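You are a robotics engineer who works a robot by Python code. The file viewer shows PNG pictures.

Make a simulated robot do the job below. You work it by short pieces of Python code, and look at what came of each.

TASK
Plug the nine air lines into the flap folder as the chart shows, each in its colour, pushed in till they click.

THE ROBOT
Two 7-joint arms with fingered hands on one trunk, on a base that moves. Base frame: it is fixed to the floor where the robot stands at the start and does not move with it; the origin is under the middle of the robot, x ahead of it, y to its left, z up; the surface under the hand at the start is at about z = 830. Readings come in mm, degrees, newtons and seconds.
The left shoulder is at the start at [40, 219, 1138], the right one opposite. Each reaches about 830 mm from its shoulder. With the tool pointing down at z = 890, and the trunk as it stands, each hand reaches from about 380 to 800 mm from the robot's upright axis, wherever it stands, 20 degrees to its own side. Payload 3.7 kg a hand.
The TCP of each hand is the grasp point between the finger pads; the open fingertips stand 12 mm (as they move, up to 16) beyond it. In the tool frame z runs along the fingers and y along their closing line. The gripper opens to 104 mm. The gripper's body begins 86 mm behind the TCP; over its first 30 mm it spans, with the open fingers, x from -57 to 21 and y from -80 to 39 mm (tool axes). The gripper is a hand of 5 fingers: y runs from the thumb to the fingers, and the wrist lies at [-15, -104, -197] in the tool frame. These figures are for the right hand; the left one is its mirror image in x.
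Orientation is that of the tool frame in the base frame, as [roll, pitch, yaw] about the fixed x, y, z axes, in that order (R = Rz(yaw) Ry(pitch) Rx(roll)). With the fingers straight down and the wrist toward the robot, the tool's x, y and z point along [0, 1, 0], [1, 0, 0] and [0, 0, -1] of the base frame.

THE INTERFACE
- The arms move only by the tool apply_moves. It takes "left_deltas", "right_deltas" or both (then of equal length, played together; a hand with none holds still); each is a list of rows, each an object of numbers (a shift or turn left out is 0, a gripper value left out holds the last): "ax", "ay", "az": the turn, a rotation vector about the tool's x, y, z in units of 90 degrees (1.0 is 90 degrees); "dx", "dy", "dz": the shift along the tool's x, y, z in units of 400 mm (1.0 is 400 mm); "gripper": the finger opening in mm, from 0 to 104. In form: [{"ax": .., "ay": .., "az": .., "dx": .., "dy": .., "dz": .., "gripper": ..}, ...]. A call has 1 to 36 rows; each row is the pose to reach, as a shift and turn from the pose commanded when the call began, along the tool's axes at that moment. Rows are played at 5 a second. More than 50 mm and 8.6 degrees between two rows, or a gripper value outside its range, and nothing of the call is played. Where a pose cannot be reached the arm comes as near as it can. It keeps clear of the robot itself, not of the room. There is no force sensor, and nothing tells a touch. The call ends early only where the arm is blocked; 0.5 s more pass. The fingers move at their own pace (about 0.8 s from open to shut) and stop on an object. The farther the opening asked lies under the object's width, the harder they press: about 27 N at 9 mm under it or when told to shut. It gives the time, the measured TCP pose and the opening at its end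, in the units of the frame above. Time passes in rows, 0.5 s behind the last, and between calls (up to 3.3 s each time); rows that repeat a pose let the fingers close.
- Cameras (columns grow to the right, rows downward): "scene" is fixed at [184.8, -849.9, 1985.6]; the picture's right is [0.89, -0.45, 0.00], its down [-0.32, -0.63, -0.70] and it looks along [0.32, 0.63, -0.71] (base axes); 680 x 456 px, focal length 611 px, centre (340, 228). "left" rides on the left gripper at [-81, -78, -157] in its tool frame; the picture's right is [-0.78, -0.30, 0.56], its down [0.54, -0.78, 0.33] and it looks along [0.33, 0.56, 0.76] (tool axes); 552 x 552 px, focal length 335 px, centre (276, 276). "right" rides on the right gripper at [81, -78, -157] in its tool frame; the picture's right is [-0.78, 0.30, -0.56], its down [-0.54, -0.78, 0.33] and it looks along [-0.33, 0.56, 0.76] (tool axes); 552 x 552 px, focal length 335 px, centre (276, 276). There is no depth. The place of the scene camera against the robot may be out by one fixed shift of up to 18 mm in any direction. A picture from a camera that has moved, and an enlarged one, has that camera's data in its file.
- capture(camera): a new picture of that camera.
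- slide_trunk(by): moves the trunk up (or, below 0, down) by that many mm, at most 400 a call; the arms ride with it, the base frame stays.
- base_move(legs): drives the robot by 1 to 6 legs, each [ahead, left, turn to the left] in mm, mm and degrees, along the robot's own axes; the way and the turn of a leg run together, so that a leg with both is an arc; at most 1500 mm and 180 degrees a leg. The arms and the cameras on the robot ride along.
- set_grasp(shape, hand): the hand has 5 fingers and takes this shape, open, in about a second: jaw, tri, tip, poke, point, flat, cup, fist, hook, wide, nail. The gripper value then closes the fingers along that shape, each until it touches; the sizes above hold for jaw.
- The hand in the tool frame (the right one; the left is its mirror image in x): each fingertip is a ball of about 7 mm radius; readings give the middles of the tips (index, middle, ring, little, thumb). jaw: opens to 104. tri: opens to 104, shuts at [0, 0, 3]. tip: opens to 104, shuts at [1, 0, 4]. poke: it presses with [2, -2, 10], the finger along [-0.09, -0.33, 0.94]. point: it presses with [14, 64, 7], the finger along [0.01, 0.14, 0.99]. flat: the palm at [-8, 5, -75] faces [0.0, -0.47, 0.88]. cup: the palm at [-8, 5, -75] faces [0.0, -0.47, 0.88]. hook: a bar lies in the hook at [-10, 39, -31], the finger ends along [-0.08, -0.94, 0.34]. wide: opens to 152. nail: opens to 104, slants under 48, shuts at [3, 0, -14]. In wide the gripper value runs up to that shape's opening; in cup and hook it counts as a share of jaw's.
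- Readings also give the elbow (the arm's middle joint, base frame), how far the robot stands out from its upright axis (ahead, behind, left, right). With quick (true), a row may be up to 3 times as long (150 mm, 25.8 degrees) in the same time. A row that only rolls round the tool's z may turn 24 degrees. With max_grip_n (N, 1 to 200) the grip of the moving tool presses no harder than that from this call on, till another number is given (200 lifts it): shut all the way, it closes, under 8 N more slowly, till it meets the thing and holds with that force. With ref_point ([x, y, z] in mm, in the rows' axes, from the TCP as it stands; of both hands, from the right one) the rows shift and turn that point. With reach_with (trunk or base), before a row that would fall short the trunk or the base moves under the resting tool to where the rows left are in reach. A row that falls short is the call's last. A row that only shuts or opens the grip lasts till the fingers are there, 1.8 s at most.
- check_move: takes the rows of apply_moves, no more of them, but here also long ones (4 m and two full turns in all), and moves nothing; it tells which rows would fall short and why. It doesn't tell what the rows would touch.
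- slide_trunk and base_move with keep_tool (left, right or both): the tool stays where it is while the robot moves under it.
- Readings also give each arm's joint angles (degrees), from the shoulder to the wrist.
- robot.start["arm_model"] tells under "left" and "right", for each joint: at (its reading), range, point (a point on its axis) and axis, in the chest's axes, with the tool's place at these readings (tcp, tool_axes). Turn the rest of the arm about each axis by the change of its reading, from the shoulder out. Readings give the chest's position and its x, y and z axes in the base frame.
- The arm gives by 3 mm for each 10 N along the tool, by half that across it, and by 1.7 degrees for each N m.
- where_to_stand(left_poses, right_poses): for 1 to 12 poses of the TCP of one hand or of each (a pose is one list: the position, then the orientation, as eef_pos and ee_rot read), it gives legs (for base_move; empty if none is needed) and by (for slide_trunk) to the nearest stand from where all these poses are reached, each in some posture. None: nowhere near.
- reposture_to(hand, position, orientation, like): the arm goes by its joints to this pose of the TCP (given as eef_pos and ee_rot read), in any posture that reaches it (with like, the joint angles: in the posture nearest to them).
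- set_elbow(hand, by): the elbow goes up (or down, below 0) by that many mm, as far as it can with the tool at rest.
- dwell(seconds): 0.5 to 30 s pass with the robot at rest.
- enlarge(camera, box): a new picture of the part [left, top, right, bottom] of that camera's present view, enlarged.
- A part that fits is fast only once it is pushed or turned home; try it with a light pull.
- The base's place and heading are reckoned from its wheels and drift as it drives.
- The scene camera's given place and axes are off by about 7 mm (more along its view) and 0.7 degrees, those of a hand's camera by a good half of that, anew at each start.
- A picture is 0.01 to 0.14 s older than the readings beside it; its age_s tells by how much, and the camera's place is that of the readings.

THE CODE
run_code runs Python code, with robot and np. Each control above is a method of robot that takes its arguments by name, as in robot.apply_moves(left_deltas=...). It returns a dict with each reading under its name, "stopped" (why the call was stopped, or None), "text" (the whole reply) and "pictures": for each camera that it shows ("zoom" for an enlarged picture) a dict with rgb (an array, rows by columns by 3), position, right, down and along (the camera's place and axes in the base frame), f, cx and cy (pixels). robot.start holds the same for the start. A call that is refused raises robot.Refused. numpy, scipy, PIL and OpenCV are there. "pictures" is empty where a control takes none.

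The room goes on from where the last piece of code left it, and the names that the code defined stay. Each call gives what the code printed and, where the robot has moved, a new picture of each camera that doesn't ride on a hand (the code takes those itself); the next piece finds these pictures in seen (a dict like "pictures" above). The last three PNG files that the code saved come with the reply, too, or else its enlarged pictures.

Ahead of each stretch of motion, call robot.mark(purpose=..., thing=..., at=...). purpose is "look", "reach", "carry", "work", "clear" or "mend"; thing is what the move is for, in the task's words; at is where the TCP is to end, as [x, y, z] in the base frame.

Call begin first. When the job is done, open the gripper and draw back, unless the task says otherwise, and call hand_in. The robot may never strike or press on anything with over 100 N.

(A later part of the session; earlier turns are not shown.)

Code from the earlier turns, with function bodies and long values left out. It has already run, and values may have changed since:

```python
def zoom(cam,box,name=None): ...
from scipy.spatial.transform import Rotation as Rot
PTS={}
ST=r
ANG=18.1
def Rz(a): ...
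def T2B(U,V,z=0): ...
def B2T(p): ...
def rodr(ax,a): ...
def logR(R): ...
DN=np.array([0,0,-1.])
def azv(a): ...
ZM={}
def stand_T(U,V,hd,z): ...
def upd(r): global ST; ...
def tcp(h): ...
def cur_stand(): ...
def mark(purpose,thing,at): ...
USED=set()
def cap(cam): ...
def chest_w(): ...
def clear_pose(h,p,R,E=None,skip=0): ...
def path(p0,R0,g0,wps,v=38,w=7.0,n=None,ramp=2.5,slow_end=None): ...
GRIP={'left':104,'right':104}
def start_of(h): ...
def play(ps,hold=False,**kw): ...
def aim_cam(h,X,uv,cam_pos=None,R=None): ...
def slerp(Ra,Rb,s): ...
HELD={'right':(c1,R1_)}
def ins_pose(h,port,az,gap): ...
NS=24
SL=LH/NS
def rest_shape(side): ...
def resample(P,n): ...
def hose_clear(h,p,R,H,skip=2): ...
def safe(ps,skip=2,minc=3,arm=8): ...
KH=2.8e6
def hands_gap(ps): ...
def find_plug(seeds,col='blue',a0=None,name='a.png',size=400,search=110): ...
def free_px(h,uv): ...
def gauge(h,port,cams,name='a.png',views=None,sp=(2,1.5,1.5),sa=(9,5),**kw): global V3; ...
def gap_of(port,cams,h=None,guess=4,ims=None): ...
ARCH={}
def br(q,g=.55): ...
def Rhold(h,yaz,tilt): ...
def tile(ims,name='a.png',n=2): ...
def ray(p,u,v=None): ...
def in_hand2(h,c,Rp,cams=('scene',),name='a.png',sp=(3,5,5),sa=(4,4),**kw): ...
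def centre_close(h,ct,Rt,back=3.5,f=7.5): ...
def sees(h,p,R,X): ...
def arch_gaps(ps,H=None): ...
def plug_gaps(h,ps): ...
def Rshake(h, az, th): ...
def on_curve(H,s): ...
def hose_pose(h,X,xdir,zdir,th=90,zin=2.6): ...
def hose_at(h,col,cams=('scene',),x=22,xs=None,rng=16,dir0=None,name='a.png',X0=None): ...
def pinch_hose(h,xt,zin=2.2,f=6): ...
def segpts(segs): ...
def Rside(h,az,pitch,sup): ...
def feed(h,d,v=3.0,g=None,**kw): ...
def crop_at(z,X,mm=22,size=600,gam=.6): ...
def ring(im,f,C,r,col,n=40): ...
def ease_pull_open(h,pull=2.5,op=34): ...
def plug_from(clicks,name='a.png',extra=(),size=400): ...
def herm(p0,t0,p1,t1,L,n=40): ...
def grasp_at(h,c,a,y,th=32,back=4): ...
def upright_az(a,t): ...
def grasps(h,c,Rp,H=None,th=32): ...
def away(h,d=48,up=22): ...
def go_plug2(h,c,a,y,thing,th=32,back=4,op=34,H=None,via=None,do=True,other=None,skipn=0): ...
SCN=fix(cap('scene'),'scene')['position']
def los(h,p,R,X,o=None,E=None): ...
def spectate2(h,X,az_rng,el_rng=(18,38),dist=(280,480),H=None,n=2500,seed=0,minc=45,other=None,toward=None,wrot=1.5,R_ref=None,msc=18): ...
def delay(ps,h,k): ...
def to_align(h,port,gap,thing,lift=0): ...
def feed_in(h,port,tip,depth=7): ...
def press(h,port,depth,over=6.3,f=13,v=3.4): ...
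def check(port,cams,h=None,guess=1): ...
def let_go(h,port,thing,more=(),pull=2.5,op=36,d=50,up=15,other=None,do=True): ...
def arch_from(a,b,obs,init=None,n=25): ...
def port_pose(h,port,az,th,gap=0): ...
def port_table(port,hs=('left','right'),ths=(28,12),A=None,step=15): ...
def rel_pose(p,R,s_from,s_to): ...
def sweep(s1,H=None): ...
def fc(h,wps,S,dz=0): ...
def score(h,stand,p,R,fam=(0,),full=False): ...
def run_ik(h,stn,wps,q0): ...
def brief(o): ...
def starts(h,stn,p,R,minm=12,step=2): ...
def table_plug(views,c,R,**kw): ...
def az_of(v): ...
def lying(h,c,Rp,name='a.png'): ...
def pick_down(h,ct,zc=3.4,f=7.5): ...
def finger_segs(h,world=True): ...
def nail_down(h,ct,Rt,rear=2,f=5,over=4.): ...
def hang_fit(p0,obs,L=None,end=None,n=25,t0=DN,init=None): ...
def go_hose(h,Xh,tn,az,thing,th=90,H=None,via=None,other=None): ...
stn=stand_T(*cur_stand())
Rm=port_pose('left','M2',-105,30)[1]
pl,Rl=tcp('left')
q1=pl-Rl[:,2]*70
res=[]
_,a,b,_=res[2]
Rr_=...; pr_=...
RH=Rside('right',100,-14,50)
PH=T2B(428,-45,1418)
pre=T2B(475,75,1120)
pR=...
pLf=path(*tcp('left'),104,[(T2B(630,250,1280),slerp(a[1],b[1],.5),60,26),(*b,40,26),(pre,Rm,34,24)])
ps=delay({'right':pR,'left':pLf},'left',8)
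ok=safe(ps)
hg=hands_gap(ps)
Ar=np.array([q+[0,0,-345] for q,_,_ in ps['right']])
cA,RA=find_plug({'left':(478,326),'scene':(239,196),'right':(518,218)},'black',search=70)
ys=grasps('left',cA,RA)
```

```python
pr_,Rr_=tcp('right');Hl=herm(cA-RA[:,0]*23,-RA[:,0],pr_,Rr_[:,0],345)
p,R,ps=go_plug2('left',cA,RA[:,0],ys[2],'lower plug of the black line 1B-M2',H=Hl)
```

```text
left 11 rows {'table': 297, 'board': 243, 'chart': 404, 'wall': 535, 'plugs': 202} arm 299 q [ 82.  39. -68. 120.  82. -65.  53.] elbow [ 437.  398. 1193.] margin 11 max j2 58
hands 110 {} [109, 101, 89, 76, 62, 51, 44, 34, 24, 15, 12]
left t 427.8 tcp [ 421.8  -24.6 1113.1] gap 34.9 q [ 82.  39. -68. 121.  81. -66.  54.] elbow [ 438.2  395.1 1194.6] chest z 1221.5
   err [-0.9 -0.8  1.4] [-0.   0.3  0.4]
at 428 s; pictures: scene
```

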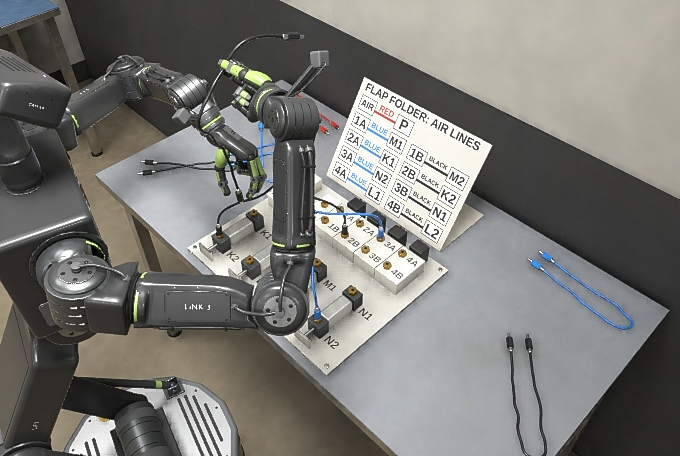

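```python
ct,Rt=in_hand2('left',cA,RA,cams=('scene',))
```

```text
in hand [1.8 1.  8. ] theta 32.1 ay 0.3 | pinch is back 5.1 off-axis 1.1 side 1.0 score [87. 93.] off [[0.0, -0.0, 0.0], [0.2, 0.3, -0.0]]
    {'index': [-8.4, 6.4, 22.7], 'middle': [-0.7, -8.3, 23.4], 'thumb': [-5.5, -1.9, -25.8]}
at 428 s; pictures: a.png
```

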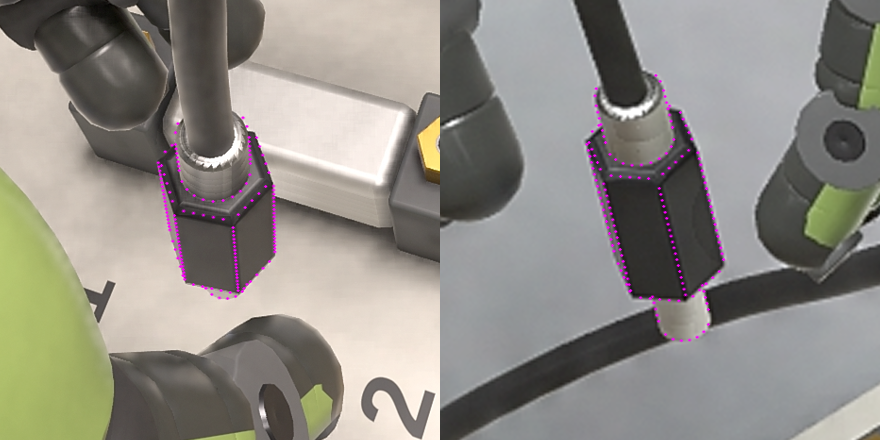

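```python
c,Rp=centre_close('left',ct,Rt,back=4.6)
ct,Rt=in_hand2('left',c,Rp,sp=(2,2,2),sa=(8,5),ax=np.array([0,1.,0]),rolls=(0,-15,15,30));HELD['left']=(ct,Rt)
def arm_los(h,p,R,E,X):
    c,Rc=chest_w();S=c+Rc@ZM[h]['S'];P=np.array([S+(E-S)*k for k in np.linspace(0,1,6)]);d=(SCN-X)/np.linalg.norm(SCN-X);t=np.clip((P-X)@d,0,None)
    return min(los(h,p,R,X,E=E),int((np.linalg.norm(P-X-t[:,None]*d,axis=1)-68).min()))
def holder_search(h,port,pI,RI,P0,az_rng,pt_rng=(-20,15),su_rng=(35,75),n=250,dr=(275,308),seed=1,via=None,sd=(35,35,22)):
    g=np.random.default_rng(seed);out=[];o_='left' if h=='right' else 'right';stn=stand_T(*cur_stand());q0=np.array(ST[h+'_joint angles']);A=np.vstack(list(ARCH.values()));X=PTS[port]+[0,0,13]
    while len(out)<n//5:
        q=P0+T2B(*(g.normal(size=2)*sd[:2]),0)+[0,0,g.normal()*sd[2]];az,pt,su=g.uniform(*az_rng),g.uniform(*pt_rng),g.uniform(*su_rng);Rq=Rside(h,az,pt,su);d=np.linalg.norm(q-X)
        if not dr[0]<d<dr[1] or hands_gap({o_:[(pI,RI)],h:[(q,Rq)]})<50 or hose_clear(h,q,Rq,A,0)[0]<25: continue
        s=[sees(h,q,Rq,PTS[port]+o) for o in ([0,0,15],[0,0,-5],[0,0,35])];v=all(a[2] for a in s);o=run_ik(h,stn,(via or [])+[(q,Rq)],q0);E=T2B(*o[-1][4]);L=arm_los(h,q,Rq,E,X);mg=min(k[2] for k in o)
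        out.append((min(mg,22)+min(L,15)+12*v-max(0,o[-1][1]-75)-99*(o[-1][3]>2)-.02*np.hypot(*(q-X)[:2]),B2T(q).round(),np.round([az,pt,su]),'sees' if v else '-',L,brief(o),q,Rq))
    out.sort(key=lambda a:-a[0])
    for o in out[:4]: print(o[1:6])
    return out[0][6:8]
pI,RI=ins_pose('left','M2',-116,10)
q,Rq=holder_search('right','M2',pI,RI,T2B(445,-160,1190),(85,125),n=500)
```

```text
left t 430.1 tcp [ 422.1  -25.6 1111.9] gap 5.5 q [ 82.  39. -68. 121.  81. -66.  54.] elbow [ 438.4  396.3 1192.3] chest z 1221.5
[-9.3, 6.8, 4.7] [8.8, 8.6, 3.8] [-0.5, -14.8, 3.2]
in hand [ 2.  -1.3  8.1] theta 29.8 ay -0.0 | pinch is back 5.3 off-axis 0.8 side -1.3 score [47. 44.] off [[-0.0, -0.0, 0.0], [0.2, 0.5, -0.2]]
    {'index': [-8.5, 8.1, 8.1], 'middle': [-0.3, -8.1, 9.9], 'thumb': [-5.4, -0.3, -13.5]}
(array([ 429., -190., 1192.]), array([ 98., -19.,  68.]), 'sees', 38, '[46,23,E1080]')
(array([ 446., -177., 1173.]), array([101., -10.,  74.]), 'sees', 21, '[42,16,E1105]')
(array([ 402., -195., 1171.]), array([111., -19.,  54.]), 'sees', 51, '[42,16,E1061]')
(array([ 427., -130., 1171.]), array([ 96., -12.,  66.]), 'sees', 5, '[45,33,E1076]')
at 430 s; pictures: scene, a.png
```

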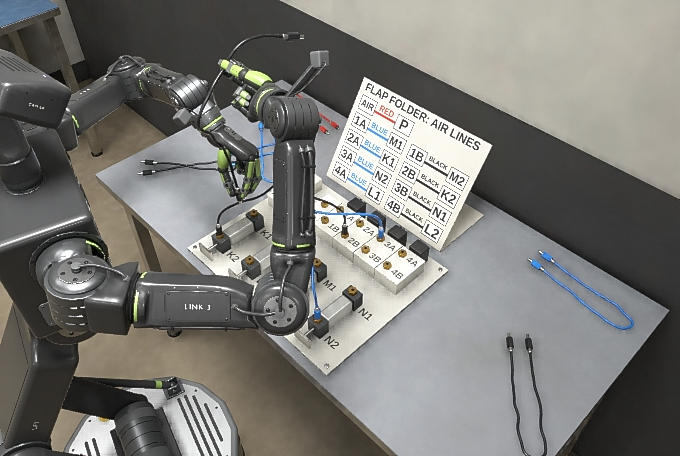

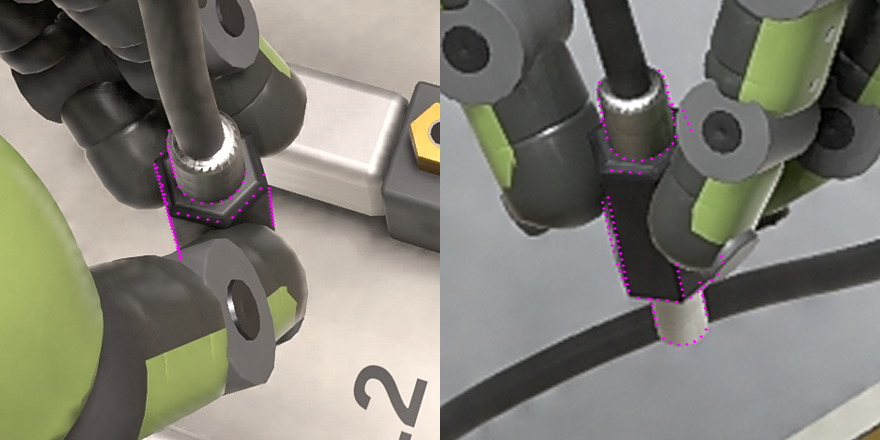

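```python
def carry2(h,port,az,hold,thing,via,gap=8,do=True,maxd=318,vh=None):
    o_='left' if h=='right' else 'right';pI,RI=ins_pose(h,port,az,gap);p0,R0_=tcp(h);q0,Q0=tcp(o_);q,Rq=hold
    wl=[(P,slerp(R0_,RI,s),0,24) for P,s in via]+[(pI+[0,0,45],RI,0,22),(pI,RI,0,14)];pl_=path(p0,R0_,0,wl);P=np.array([a[0] for a in pl_]);s=np.r_[0,np.cumsum(np.linalg.norm(np.diff(np.vstack([p0,P]),axis=0),axis=1))][1:];s/=s[-1]
    ph=[(P[i]+(q0-p0)*(1-s[i])+(q-pI)*s[i],slerp(Q0,Rq,s[i]),0) for i in range(len(P))];ps={h:pl_,o_:ph}
    ok=safe(ps);ds=[round(float(np.linalg.norm(a[0]-b[0]))) for a,b in zip(pl_,ph)];hg=hands_gap(ps);print(hg,arch_gaps(ps),plug_gaps(h,ps),max(ds),min(ds))
    if do and ok and max(ds)<maxd and hg>25: mark('carry',thing,pI);play(ps);print(ST[h+'_fingertips'][0],ST[h+'_fingertips'][4],ST[o_+'_fingertips'][0],ST[o_+'_fingertips'][4])
    return ps
ps=carry2('left','M2',-116,(q,Rq),'lower plug of the black line to port M2',[(T2B(415,-105,1065),.7)])
```

```text
left 15 rows {'table': 108, 'board': 56, 'chart': 346, 'wall': 571, 'plugs': 101} arm 119 q [ 62.  20. -85. 109.  30. -60.  94.] elbow [ 425.  302. 1081.] margin 23 max j2 38
right 15 rows {'table': 298, 'board': 244, 'chart': 455, 'wall': 546, 'plugs': 197} arm 258 q [ 47.  46. -22.  89. 129. -92.  98.] elbow [ 144. -400. 1080.] margin 23 max j2 45
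104 {'l:3A': (-4, 3), 'l:2B': (25, 14)} {'3A': 59, '2B': 75} 306 272
left t 434.4 tcp [ 430.1 -133.9  922.7] gap 6.1 q [ 63.  20. -86. 109.  30. -60.  94.] elbow [ 427.3  302.9 1084.9] chest z 1218.9
   err [ 0.4  0.5 -2.4] [ 0.2 -0.1 -0.4]
right t 434.4 tcp [ 428.6 -190.1 1191.5] gap 0.0 q [ 47.  46. -21.  89. 129. -92.  99.] elbow [ 144.5 -399.9 1081.6] chest z 1218.9
   err [ 0.   0.4 -0.2] [-0.1  0.2  0.1]
[-9.8, 7.0, 3.2] [-0.7, -14.2, 3.0] [10.5, 3.5, 4.9] [0.2, -10.2, 4.6]
at 434 s; pictures: scene
```

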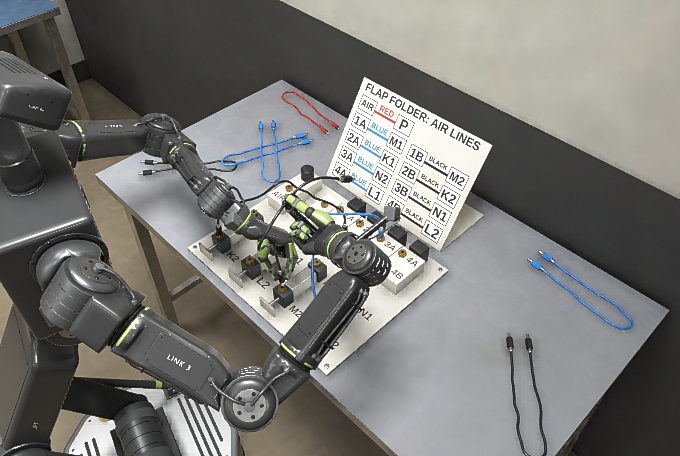

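```python
tip,Rp=gauge('left','M2',['left','scene','right'])
```

```text
tip-port (U,V,z) [0.43, -2.04, 8.09] tilt [-0.8 -4.3] score [35. 53. 48.] in hand [ 0.5 -0.7  6.2] theta 25.4 ay 1.1
   others [([0.4, -1.9, 8.1], 132), ([0.4, -1.9, 8.1], 132), ([0.4, -2.0, 8.0], 132)]
at 434 s; pictures: a.png
```

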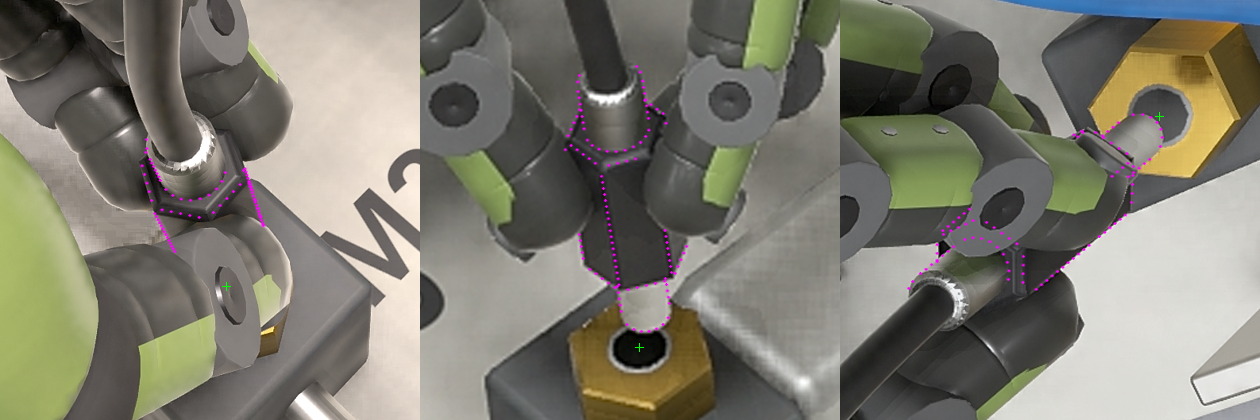

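```python
pa,Ra=to_align('left','M2',3.5,'lower plug of the black line into port M2')
tip,Rp=gauge('left','M2',['left','scene','right'],sp=(1.5,1,1),sa=(4,3))
```

```text
left 2 rows {'table': 103, 'board': 49, 'chart': 346, 'wall': 580, 'plugs': 98} arm 122 q [ 65.  18. -87. 108.  32. -64.  93.] elbow [ 430.  288. 1090.] margin 35 max j2 19
97 {'l:3A': (16, 4), 'l:2B': (39, 17)}
left t 435.3 tcp [ 428.9 -134.5  919.6] gap 6.1 q [ 65.  18. -87. 108.  32. -64.  93.] elbow [ 432.4  292.3 1090.5] chest z 1218.9
   err [-0.4 -0.2  1.3] [-0.  -0.2 -0. ]
tip-port (U,V,z) [0.04, -0.31, 3.96] tilt [-0.1 -0.7] score [35. 51. 48.] in hand [ 1.2 -0.4  6.7] theta 24.8 ay 1.1
   others [([0.1, -0.3, 4.0], 133), ([-0.0, -0.3, 3.8], 124), ([0.1, -0.1, 3.3], 112)]
at 435 s; pictures: scene, a.png
```

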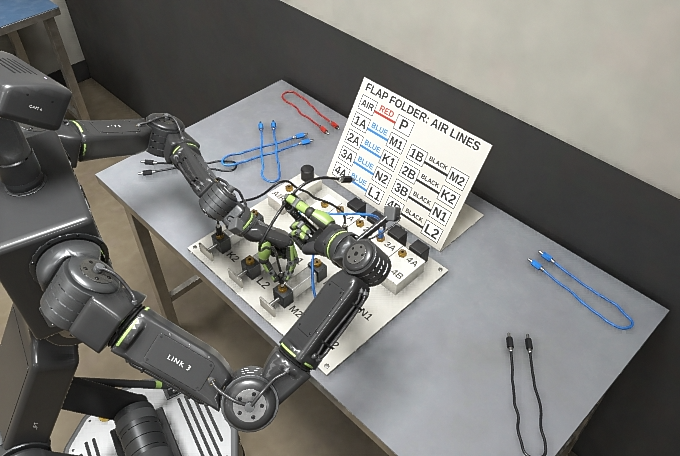

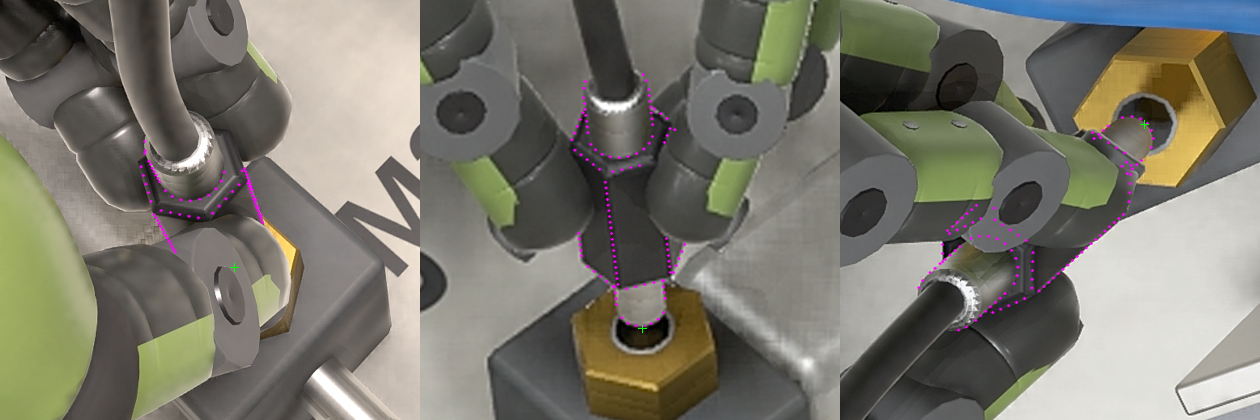

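```python
def insert(h,port,tip,cams):
    feed_in(h,port,tip);tip,Rp=gauge(h,port,cams,sp=(2,.7,.7),sa=(3,3),name='b.png');e=tip-PTS[port]
    if e[2]>-2.5 or np.hypot(*e[:2])>1.2 or np.degrees(np.arccos(-Rp[2,0]))>4: print('NOT PRESSED');return tip,Rp
    press(h,port,4.3,over=6.8);check(port,cams,h)
insert('left','M2',tip,['left','scene','right'])
```

```text
tcp [ 429.8 -135.1  910.5] lag [ 0.6 -1.2  3.1] tips [-10.5, 8.2, 4.4] [8.8, 8.1, 4.4] [0.2, -12.7, 2.9]
tip-port (U,V,z) [0.62, -0.14, -4.53] tilt [ 0.4 -0.9] score [43. 38. 30.] in hand [ 1.5 -1.3  5.9] theta 25.0 ay 1.6
   others [([0.3, 0.1, -4.6], 109), ([-0.9, 1.6, -4.6], 96), ([-0.1, 1.3, -4.6], 90)]
tcp [ 429.7 -135.5  900.2] lag [ 1.9 -0.7  9.3] tips [-7.9, 4.8, 4.1] [9.6, 9.4, 2.8] [-1.0, -12.4, 3.2]
M2 gap -0.21 tilt [-1.4  2.2] score [32. 31. 17.] [np.float64(-0.3), np.float64(-0.3)]
at 438 s; pictures: scene, b.png, a.png
```

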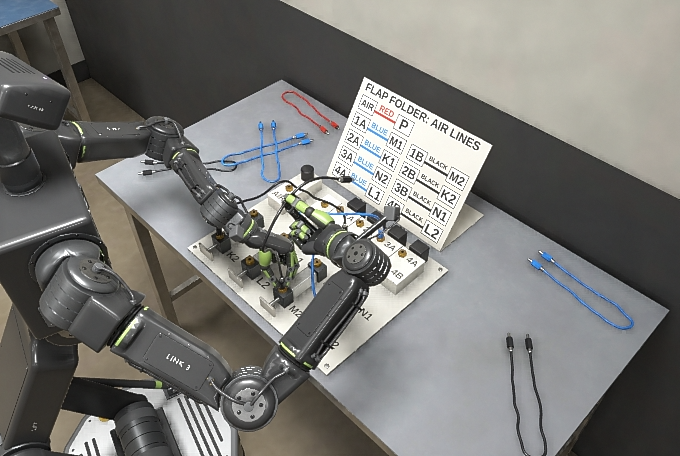

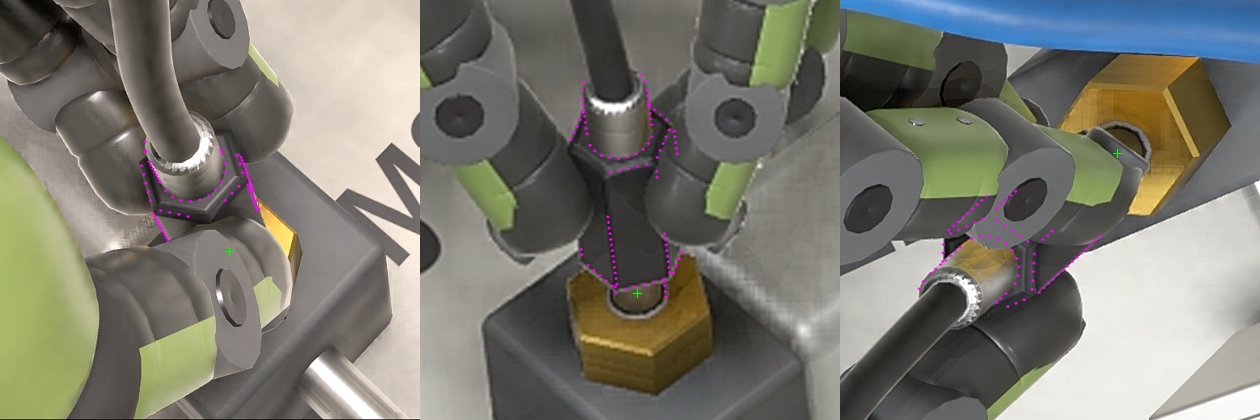

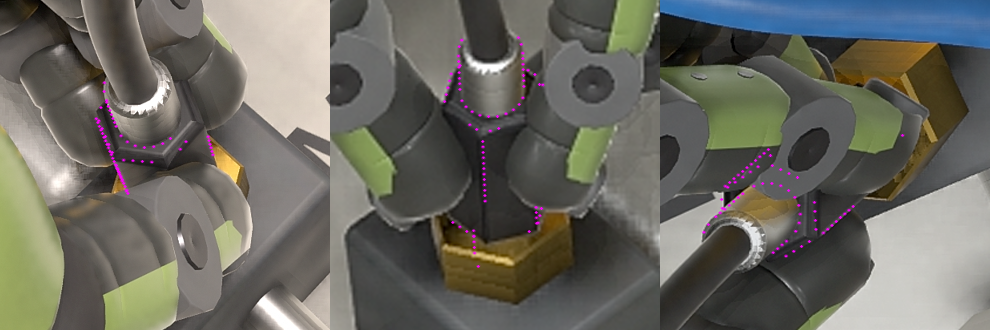

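```python
zs=zoom('scene',[270,140,390,220]);rr=cap('right');tile([br(rr,.7),br(zs,.7)],'a.png',2)
```

```text
at 438 s; pictures: a.png
```

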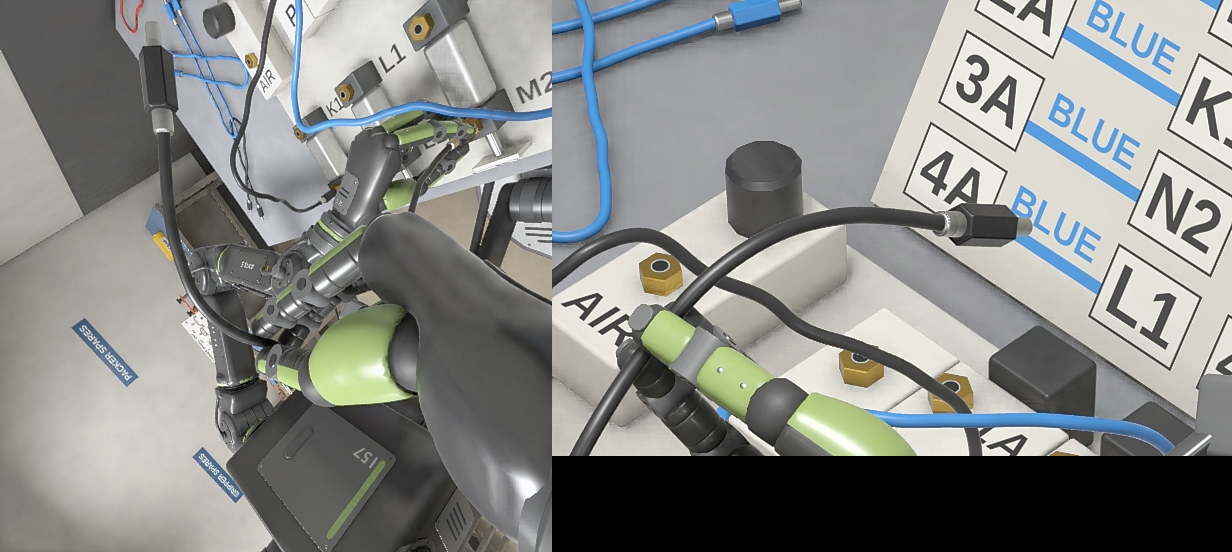

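```python
cB,RB=plug_from([('right',rr,(163,132),(157,80)),('scene',zs,(394,224),(430,226))]);pr_,Rr_=tcp('right')
Hl=np.vstack([herm(PTS['M2']+[0,0,36],-DN,pr_,Rr_[:,0],340),herm(pr_,Rr_[:,0],cB-RB[:,0]*23,RB[:,0],140)[:-6]]);ys=grasps('left',cB,RB,Hl);print(Rr_.T@(cB-pr_))
```

```text
clicks [0.3, 0.3] [0.5, 0.5] len 24.5
plug [ 566.7 -201.7 1166.6] axis [0.85, -0.05, -0.52] score [ 98. 104.]
2 az -131 reach 36 hands 50 hose (20, 4) room 256 {}
[120.9  62.9 -36.8]
at 438 s; pictures: a.png
```

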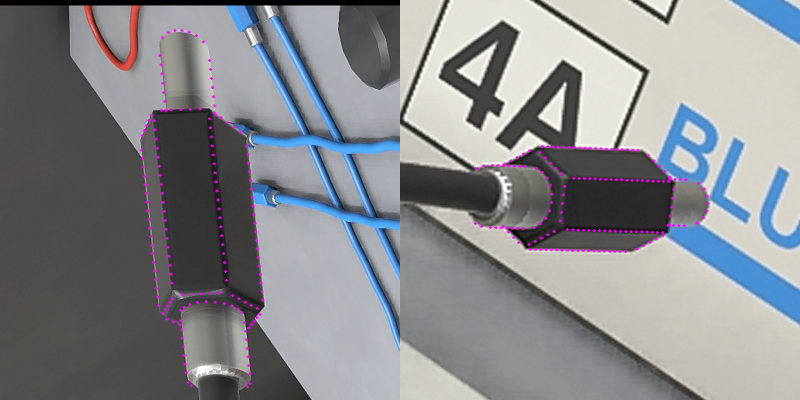

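```python
def arch_model(a,b,dA,dB,k=KH,kt=.7,n=400,init=None):
    """static arch between two ports; dA,dB = turn of each plug about the vertical from the untwisted state (ccw +)"""
    A,B=PTS[a]+[0,0,36],PTS[b]+[0,0,36];u=(B-A)*[1,1,0];u/=np.linalg.norm(u);up=-DN
    def FA(d): y=Rz(d)@u;return np.c_[up,y,np.cross(up,y)]
    def FB(d): y=-(Rz(d)@u);return np.c_[DN,y,np.cross(DN,y)]
    th0=rest_shape(1);K=np.tile(np.array([kt,1,1])*k/SL,NS+1);K[:3]*=2;K[-3:]*=2;w=np.full(NS+1,SL);tri_=np.tril(np.ones((NS+1,NS+1)),-1);th=th0.copy() if init is None else init.copy()
    for it in range(n):
        s=min(1,(it+1)/60);F=FA(dA*s);p=A.copy();P=[p];Fs=[];Rl=Rot.from_rotvec(th).as_matrix()
        for i in range(NS+1):
            F=F@Rl[i];Fs.append(F)
            if i<NS: p=p+F[:,0]*SL;P.append(p)
        P=np.array(P);Fs=np.array(Fs);d=P[:,None,:]-P[None,:,:];J=(np.cross(Fs.transpose(0,2,1)[None],d[:,:,None,:])*tri_[:,:,None,None]).reshape(NS+1,-1,3).transpose(0,2,1);Jr=Fs.transpose(1,0,2).reshape(3,-1)
        Jw=(J*np.sqrt(w/120)[:,None,None]).reshape(-1,J.shape[2]);g=K*(th-th0).ravel()+w@J[:,2];H=np.diag(K*1.5)+Jw.T@Jw
        pen=890-P[:,2]
        for i in np.nonzero(pen>0)[0]: g-=30*min(pen[i],15)*J[i,2];H=H+45*np.outer(J[i,2],J[i,2])
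        for Jc,e,kk in ((J[-1],P[-1]-B,100),(Jr,logR(F@FB(dB*s).T),3e6)):
            e=e*min(1,40/(np.linalg.norm(e)+1e-9));g+=kk*Jc.T@e;H=H+1.3*kk*Jc.T@Jc
        dx=-np.linalg.solve(H,g);mx=np.abs(dx).max();dx*=min(1,.06/mx);th=(Rot.from_rotvec(th)*Rot.from_rotvec(dx.reshape(-1,3))).as_rotvec()
        if mx<1e-4 and s==1: break
    return P
def side_profile(a,b,P):
    A,B=PTS[a],PTS[b];u=(B-A)*[1,1,0];u/=np.linalg.norm(u);P=resample(P,9)[1:-1];return ((P-A)@np.cross([0,0,1],u)).round().astype(int).tolist(),(P[:,2]).round().astype(int).tolist()
print('real K2-2B',side_profile('K2','2B',ARCH['2B'][::-1]));print('real 3A-N2',side_profile('3A','N2',ARCH['3A']))
for dA,dB in ((0,1),(40,52),(40,20),(30,-30),(-30,30),(-60,60),(60,60)): print(dA,dB,side_profile('K2','2B',arch_model('K2','2B',dA,dB)))
for dA,dB in ((34,-40),(34,-15),(34,10),(34,25),(34,50)): print('M2-1B',dA,dB,side_profile('M2','1B',arch_model('M2','1B',dA,dB)))
```

```text
real K2-2B ([-11, -19, -35, -35, -20, -18, -7], [970, 1008, 1045, 1081, 1052, 1014, 976])
real 3A-N2 ([-24, -57, -96, -135, -101, -60, -22], [963, 984, 996, 1012, 1015, 999, 972])
0 1 ([0, 0, 0, 1, 1, 0, 0], [972, 1011, 1052, 1092, 1051, 1009, 970])
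40 52 ([1, 2, 6, 21, 19, 8, 2], [972, 1011, 1050, 1089, 1047, 1008, 969])
40 20 ([-1, -4, -9, -8, -1, 0, 0], [972, 1011, 1050, 1091, 1050, 1009, 970])
30 -30 ([-3, -11, -27, -45, -27, -11, -3], [972, 1010, 1047, 1083, 1046, 1008, 970])
-30 30 ([3, 11, 27, 45, 27, 11, 3], [972, 1010, 1047, 1083, 1046, 1008, 970])
-60 60 ([5, 20, 48, 81, 49, 20, 5], [972, 1007, 1036, 1061, 1034, 1005, 969])
60 60 ([0, 0, 1, 15, 17, 7, 2], [972, 1010, 1050, 1089, 1047, 1007, 969])
M2-1B 34 -40 ([-3, -12, -29, -47, -31, -13, -3], [975, 1023, 1070, 1110, 1068, 1021, 973])
M2-1B 34 -15 ([-2, -9, -20, -30, -17, -7, -2], [975, 1024, 1072, 1115, 1072, 1022, 973])
M2-1B 34 10 ([-1, -5, -11, -11, -3, -1, 0], [975, 1024, 1073, 1117, 1073, 1022, 973])
M2-1B 34 25 ([-1, -3, -5, 0, 6, 3, 1], [975, 1024, 1074, 1117, 1073, 1022, 973])
M2-1B 34 50 ([0, 1, 4, 19, 20, 9, 3], [975, 1024, 1073, 1116, 1070, 1021, 973])
at 438 s; pictures: none, as the robot has not moved
```

```python
def next_plug(h,port,c,a,y,via,thing,H=None,d=28,up=14,pull=2.5,op=34,th=32,do=False,back=4.5):
    p,R=start_of(h);cc=tcp(h)[0];q=cc+[0,0,.6];q2=q+[0,0,pull];pre=[((p+q)/2,R,0),(q,R,0),(q2,R,0),(q2,R,0),(q2,R,op/2),(q2,R,op)];aw,_=away(h,d,up);pg,Rg,t=grasp_at(h,c,a,y,th,back)
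    ps={h:pre+path(q2,R,op,[(aw,R,op,16)]+[(P,slerp(R,Rg,s),op,32) for P,s in via]+[(pg-t*45-a*6,Rg,op,30),(pg,Rg,op,14)])}
    USED.discard(port);ok=safe(ps,minc=0,arm=5);USED.add(port);hg=hands_gap(ps);print('hands',hg,'pre',B2T(pg-t*45).round(),{k:[hose_clear(h,q,r,A,0)[0] for q,r,_ in ps[h][6:]] for k,A in ARCH.items() if min(hose_clear(h,q,r,A,0)[0] for q,r,_ in ps[h])<20},None if H is None else [hose_clear(h,q,r,H,2)[0] for q,r,_ in ps[h][6:]])
    if do and ok and hg>15: mark('reach',thing,pg);play(ps)
    return ps
ps=next_plug('left','M2',cB,RB[:,0],ys[2],[(T2B(415,-85,1040),.05),(T2B(440,-65,1140),.35),(T2B(510,-115,1195),.8)],'free plug of the black line 1B-M2',H=Hl)
```

```text
left 28 rows {'table': 80, 'board': 26, 'chart': 331, 'wall': 473, 'plugs': 96} arm 107 q [ 88.  14. -83.  98.  17. -53.  64.] elbow [ 457.  255. 1213.] margin 15 max j2 29
hands 50 pre [ 578. -166. 1195.] {'3A': [30, 29, 25, 16, 19, 22, 48, 69, 91, 112, 129, 142, 149, 153, 155, 162, 167, 167, 161, 153, 148, 145], '2B': [41, 31, 21, 22, 30, 13, 19, 25, 44, 71, 85, 94, 101, 110, 114, 122, 128, 132, 133, 127, 123, 121]} [14, 24, 33, 35, 34, 37, 48, 65, 90, 96, 91, 82, 70, 59, 51, 48, 54, 50, 41, 29, 22, 20]
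at 438 s; pictures: scene
```

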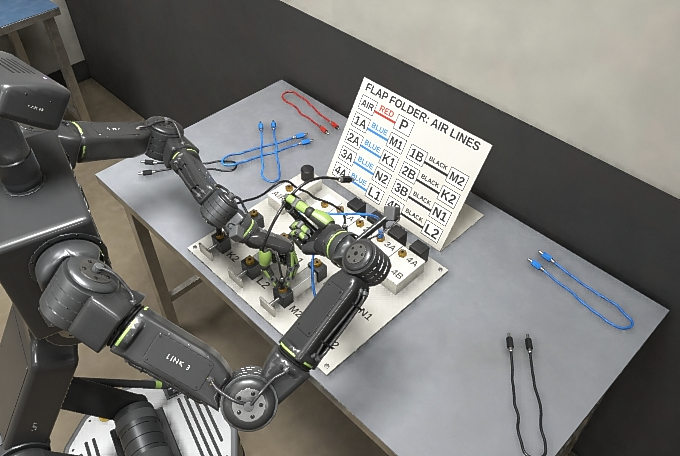

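```python
mark('reach','free plug of the black line 1B-M2',ps['left'][-1][0]);play(ps)
```

```text
left t 445.1 tcp [ 561.  -199.8 1174.8] gap 31.5 q [ 89.  13. -83.  98.  18. -54.  64.] elbow [ 458.4  255.3 1212.6] chest z 1215.1
   err [-0.3  0.3  3.5] [0.  0.1 0.2]
at 445 s; pictures: scene
```

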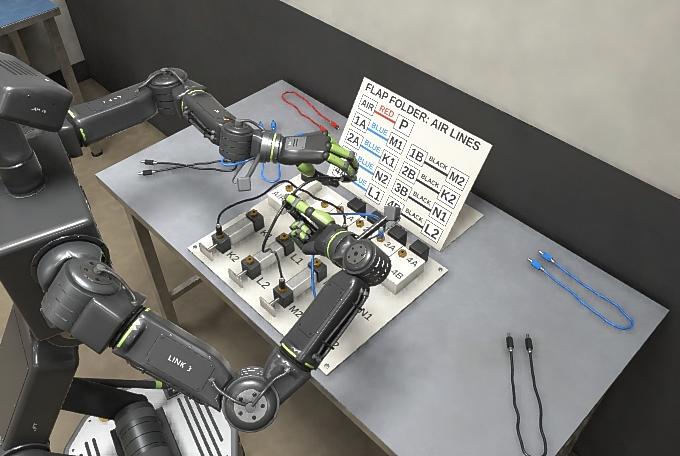

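```python
ims=[];gap_of('M2',['scene','right'],None,guess=1,ims=ims);tile(ims,'b.png',3);ct,Rt=in_hand2('left',cB,RB,cams=('scene','right'))
```

```text
M2 gap -0.05 tilt [-0.4  1.5] score [89. 81.] [np.float64(-0.1), np.float64(-0.1)]
in hand [ 3.7 -0.4  8.8] theta 32.3 ay 1.0 | pinch is back 6.7 off-axis -0.1 side -0.4 score [94. 78. 83.] off [[0.0, 0.0, -0.0], [-0.9, -0.4, 0.7], [-0.4, -0.4, 1.0]]
    {'index': [-10.8, 8.6, 24.5], 'middle': [-2.0, -7.2, 24.9], 'thumb': [-7.2, 0.1, -24.9]}
at 445 s; pictures: b.png, a.png
```

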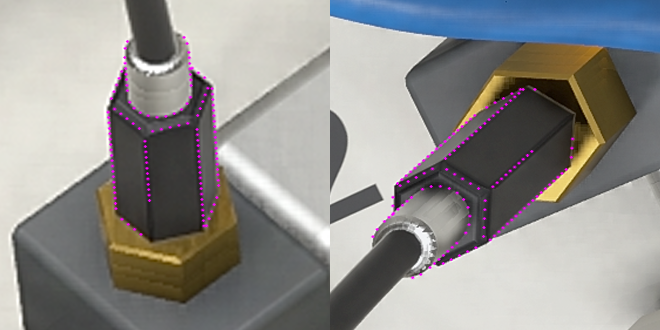

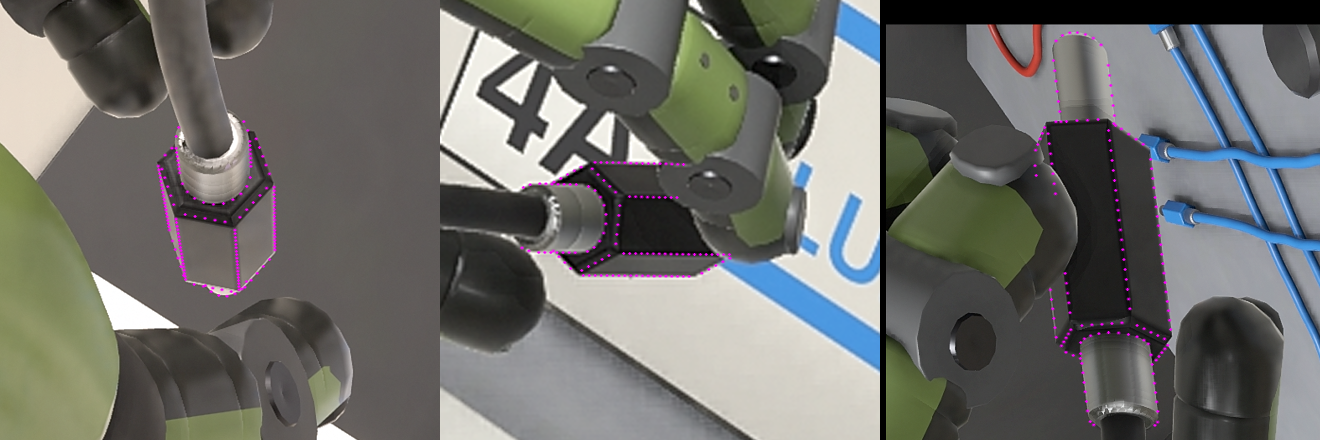

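```python
c,Rp=centre_close('left',ct,Rt,back=4.6)
ct,Rt=in_hand2('left',c,Rp,cams=('scene','right'),sp=(2,2,2),sa=(8,5),ax=np.array([0,1.,0]),rolls=(0,-15,15,30));HELD['left']=(ct,Rt)
def spectate3(h,X,az_rng,H,other,el_rng=(18,40),dist=(280,480),n=3000,seed=0,wrot=1.5,toward=None,via=None,top=3):
    g=np.random.default_rng(seed);p0,R0_=tcp(h);stn=stand_T(*cur_stand());out=[];res=[];o_='left' if h=='right' else 'right';q0=np.array(ST[h+'_joint angles']);Hs=np.vstack([H]+[PTS[n_]+np.outer([5,15,25],[0,0,1]) for n_ in USED])
    for i in range(n):
        az=g.uniform(*az_rng);el=np.radians(g.uniform(*el_rng));d=g.uniform(*dist);u=azv(az+ANG)*np.cos(el)+np.array([0,0,np.sin(el)]);o=X+d*u;uv=(g.uniform(60,500),g.uniform(50,500))
        if not free_px(h,uv): continue
        t=(Hs-X)@u;m=(t>25)&(t<d)
        if m.any() and np.linalg.norm(Hs[m]-X-t[m,None]*u,axis=1).min()<14: continue
        p,R=aim_cam(h,X,uv,o,rodr(-u,g.normal()*.4)@R0_);rot=np.degrees(np.linalg.norm(logR(R@R0_.T)));cost=np.linalg.norm(p-p0)+wrot*rot+.4*d+3*np.degrees(el)
        if toward is not None: cost+=np.linalg.norm(p-toward[0])+wrot*np.degrees(np.linalg.norm(logR(R@toward[1].T)))
        out.append((cost,p,R,uv,(round(az),round(np.degrees(el)),round(d)),rot))
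    out.sort(key=lambda a:a[0])
    for cost,p,R,uv,info,rot in out:
        if min(clear_pose(h,p,R).values())<45 or los(h,p,R,X)<20 or hose_clear(h,p,R,H,0)[0]<35 or hands_gap({h:[(p,R)],o_:[other]})<60 or score(h,stn,p,R)<15: continue
        o=run_ik(h,stn,(via or [])+[(p,R)],q0);E=T2B(*o[-1][4]);L=arm_los(h,p,R,E,X)
        if o[-1][2]<8 or o[-1][1]>78 or L<8 or min(clear_pose(h,p,R,E).values())<25: continue
        print('spectator',B2T(p).round(),'uv',np.round(uv),'az,el,dist',info,'turn',round(rot),brief(o),'los',L);res.append((p,R))
        if len(res)>=top: break
    return res[0] if res else None
pI,RI=ins_pose('left','1B',-134,8);Hn=resample(arch_model('M2','1B',34,-25),60)
sp_=spectate3('right',PTS['1B']+[0,0,12],(-125,-70),np.vstack([Hn]+list(ARCH.values())),(pI,RI))
```

```text
left t 446.7 tcp [ 562.6 -199.  1172. ] gap 4.9 q [ 89.  13. -83.  98.  18. -54.  64.] elbow [ 457.5  255.9 1213.1] chest z 1215.1
[-10.2, 8.4, 4.9] [8.8, 11.4, 3.9] [0.9, -12.9, 2.4]
in hand [ 2.  -0.2  7.7] theta 29.8 ay 1.5 | pinch is back 5.0 off-axis 0.6 side -0.2 score [52. 36. 54.] off [[0.0, -0.0, -0.0], [-0.3, -0.0, 0.4], [-0.0, 0.5, 0.1]]
    {'index': [-8.3, 9.2, 8.6], 'middle': [0.4, -7.8, 11.6], 'thumb': [-5.5, -1.7, -12.7]}
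spectator [ 435. -209. 1101.] uv [281.  79.] az,el,dist (-118, 30, 465) turn 15 [47,26,E1021] los 55
spectator [ 461. -199. 1116.] uv [234.  97.] az,el,dist (-118, 31, 459) turn 27 [51,26,E1046] los 23
spectator [ 455. -166. 1118.] uv [321. 110.] az,el,dist (-124, 34, 454) turn 25 [47,28,E1014] los 29
at 447 s; pictures: scene, a.png
```

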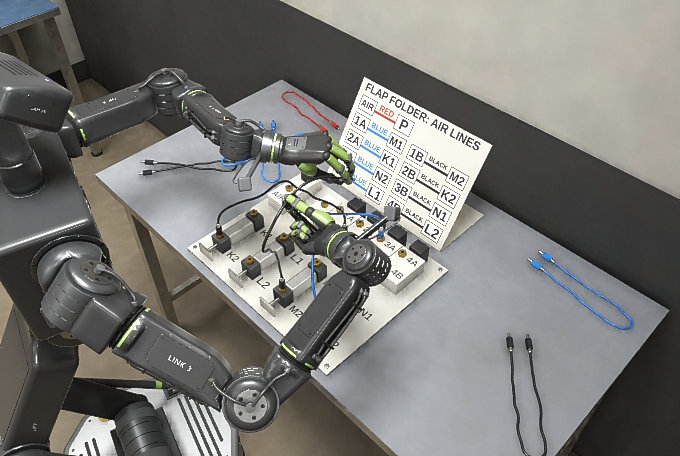

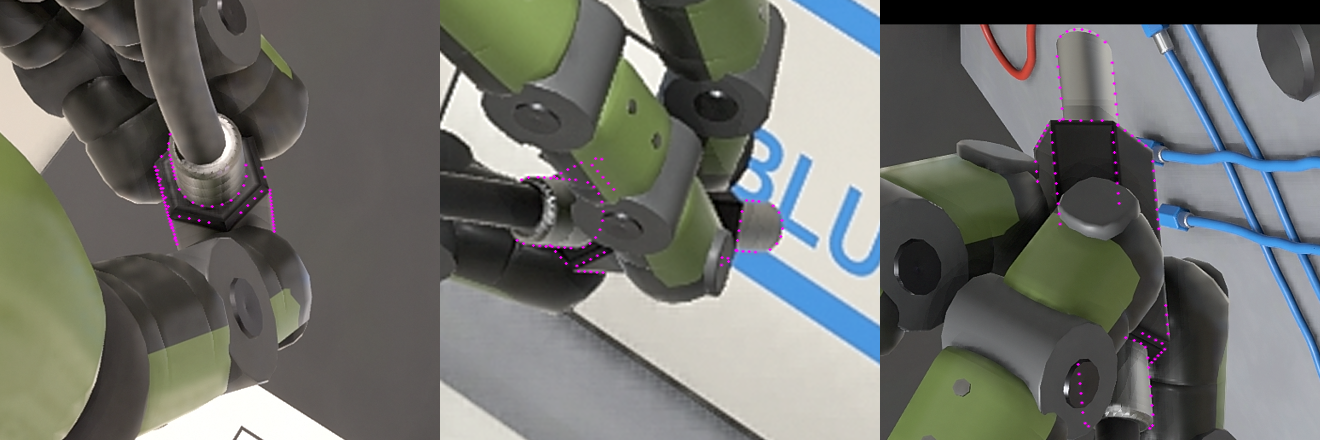

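```python
def carry_second(h,port,az,sp_,via,thing,viah=(),gap=8,do=True,back=65,lag=5):
    o_='left' if h=='right' else 'right';pI,RI=ins_pose(h,port,az,gap);p0,R0_=tcp(h);q0,Q0=tcp(o_);z=Q0[:,2]
    pH=[(q0,Q0,20),(q0-z*3,Q0,36)]+path(q0-z*3,Q0,36,[(q0-z*back,Q0,40,24)]+[(P,slerp(Q0,sp_[1],s),40,26) for P,s in viah]+[(*sp_,40,14)])
    pL=path(p0,R0_,0,[(P,slerp(R0_,RI,s),0,26) for P,s in via]+[(pI+[0,0,50],RI,0,24),(pI,RI,0,14)]);ps=delay({o_:pH,h:pL},h,lag)
    ok=safe(ps);hg=hands_gap(ps);print(hg,arch_gaps(ps),plug_gaps(h,ps))
    if do and ok and hg>25: mark('carry',thing,pI);play(ps);print(ST[h+'_fingertips'][0],ST[h+'_fingertips'][4])
    return ps
ps=carry_second('left','1B',-134,sp_,[(T2B(630,-110,1150),.45),(T2B(662,-35,1070),.9)],'second plug of the black line to port 1B',viah=[(T2B(440,-275,1130),.5)],do=False)
```

```text
right 24 rows {'table': 198, 'board': 144, 'chart': 407, 'wall': 539, 'plugs': 98} arm 204 q [ 25.  46. -14.  92. 128. -77.  85.] elbow [  80. -389. 1021.] margin 14 max j2 47
left 24 rows {'table': 107, 'board': 54, 'chart': 135, 'wall': 337, 'plugs': 49} arm 178 q [ 72.  23. -80.  58. 101. -45.   6.] elbow [ 446.  312. 1128.] margin 36 max j2 30
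51 {} {'3A': 110, '2B': 69}
at 447 s; pictures: scene
```

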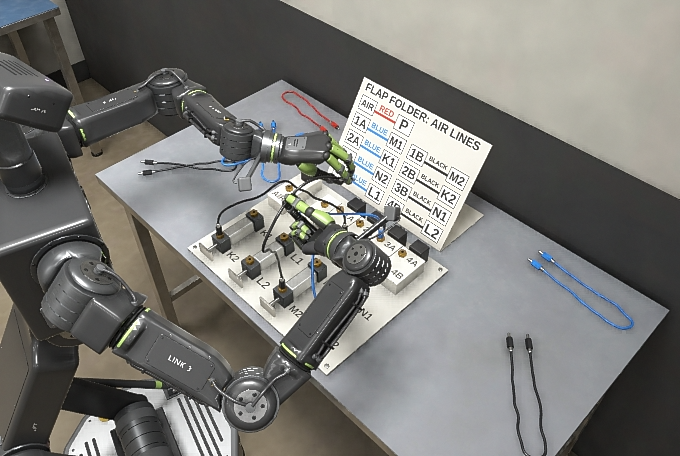

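```python
sp2=(sp_[0]-sp_[1][:,2]*55,sp_[1]);print(B2T(sp2[0]),sees('right',*sp2,PTS['1B']+[0,0,12]))
ps=carry_second('left','1B',-134,sp2,[(T2B(630,-110,1150),.45),(T2B(662,-35,1070),.9)],'second plug of the black line to port 1B')
```

```text
[ 431.8 -258.2 1077.1] (array([259., 111.]), 491, np.True_)
right 24 rows {'table': 174, 'board': 124, 'chart': 399, 'wall': 540, 'plugs': 91} arm 193 q [ 26.  47. -13.  82. 130. -85.  78.] elbow [  80. -392. 1025.] margin 14 max j2 48
left 24 rows {'table': 107, 'board': 54, 'chart': 135, 'wall': 337, 'plugs': 49} arm 178 q [ 72.  23. -80.  58. 101. -45.   6.] elbow [ 446.  312. 1128.] margin 36 max j2 30
51 {} {'3A': 110, '2B': 69}
right t 452.3 tcp [ 432.5 -258.  1077.4] gap 40.1 q [ 26.  47. -12.  81. 130. -86.  77.] elbow [  78.4 -385.7 1029. ] chest z 1218.4
   err [0.7 0.2 0.3] [ 0.1 -0.1  0.1]
left t 452.3 tcp [657.3 -44.2 924.3] gap 5.3 q [ 72.  23. -79.  57. 101. -46.   5.] elbow [ 442.5  311.3 1132.4] chest z 1218.4
   err [ 2.7 -1.8 -0.5] [ 0.1 -0.1 -0.4]
[-8.6, 7.5, 4.7] [0.5, -12.3, 2.5]
at 452 s; pictures: scene
```

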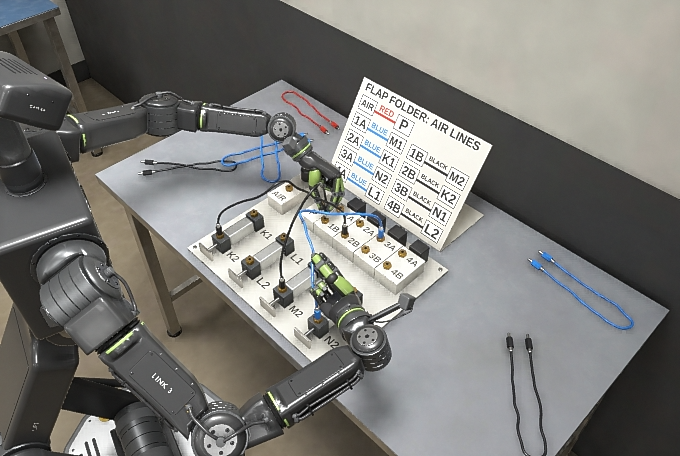

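```python
tip,Rp=gauge('left','1B',['left','scene','right'])
```

```text
tip-port (U,V,z) [0.62, -7.09, 7.18] tilt [-5.3 -8.6] score [36. 50. 55.] in hand [1.8 0.9 8.7] theta 19.7 ay 3.3
   others [([0.6, -7.2, 7.2], 141), ([0.6, -7.1, 7.2], 140), ([0.7, -7.0, 7.2], 140)]
at 461 s; pictures: a.png
```

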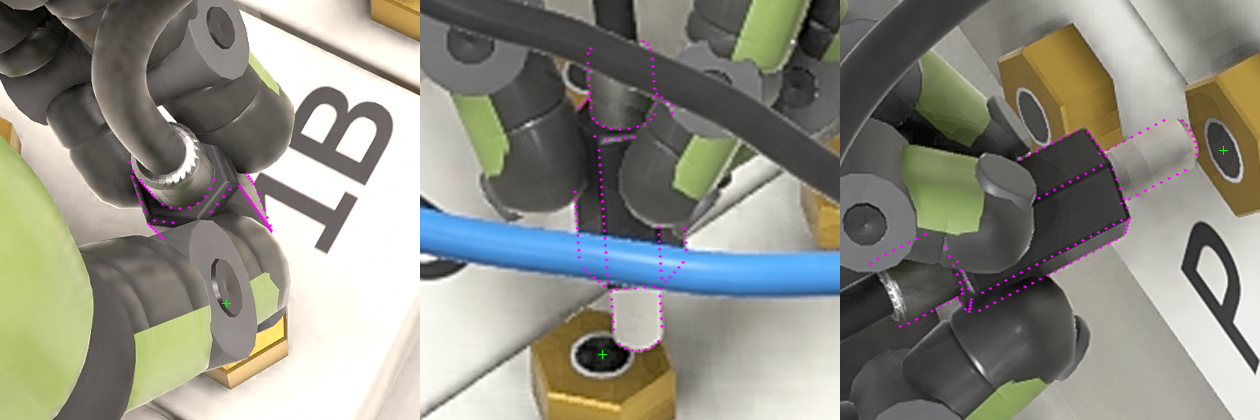

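```python
pa,Ra=to_align('left','1B',4,'second plug of the black line into port 1B')
tip,Rp=gauge('left','1B',['left','scene','right'],sp=(1.5,1.2,1.2),sa=(4,3))
```

```text
left 3 rows {'table': 105, 'board': 52, 'chart': 136, 'wall': 339, 'plugs': 44} arm 185 q [ 77.  22. -87.  61.  91. -45.  15.] elbow [ 451.  304. 1151.] margin 45 max j2 22
247 {'l:2B': (33, 19)}
left t 461.5 tcp [652.1 -41.4 921.1] gap 4.2 q [ 77.  23. -87.  63.  90. -45.  17.] elbow [ 450.3  311.8 1150. ] chest z 1218.4
   err [-1.3  1.1 -0.8] [-0.   0.1  0.2]
tip-port (U,V,z) [-0.49, 0.75, 3.24] tilt [-1.3 -0.6] score [31. 39. 56.] in hand [2.6 2.  8.3] theta 18.4 ay 2.7
   others [([-0.5, 0.8, 3.2], 125), ([-0.5, 0.7, 3.3], 120), ([-0.3, 0.6, 3.1], 108)]
at 462 s; pictures: scene, a.png
```

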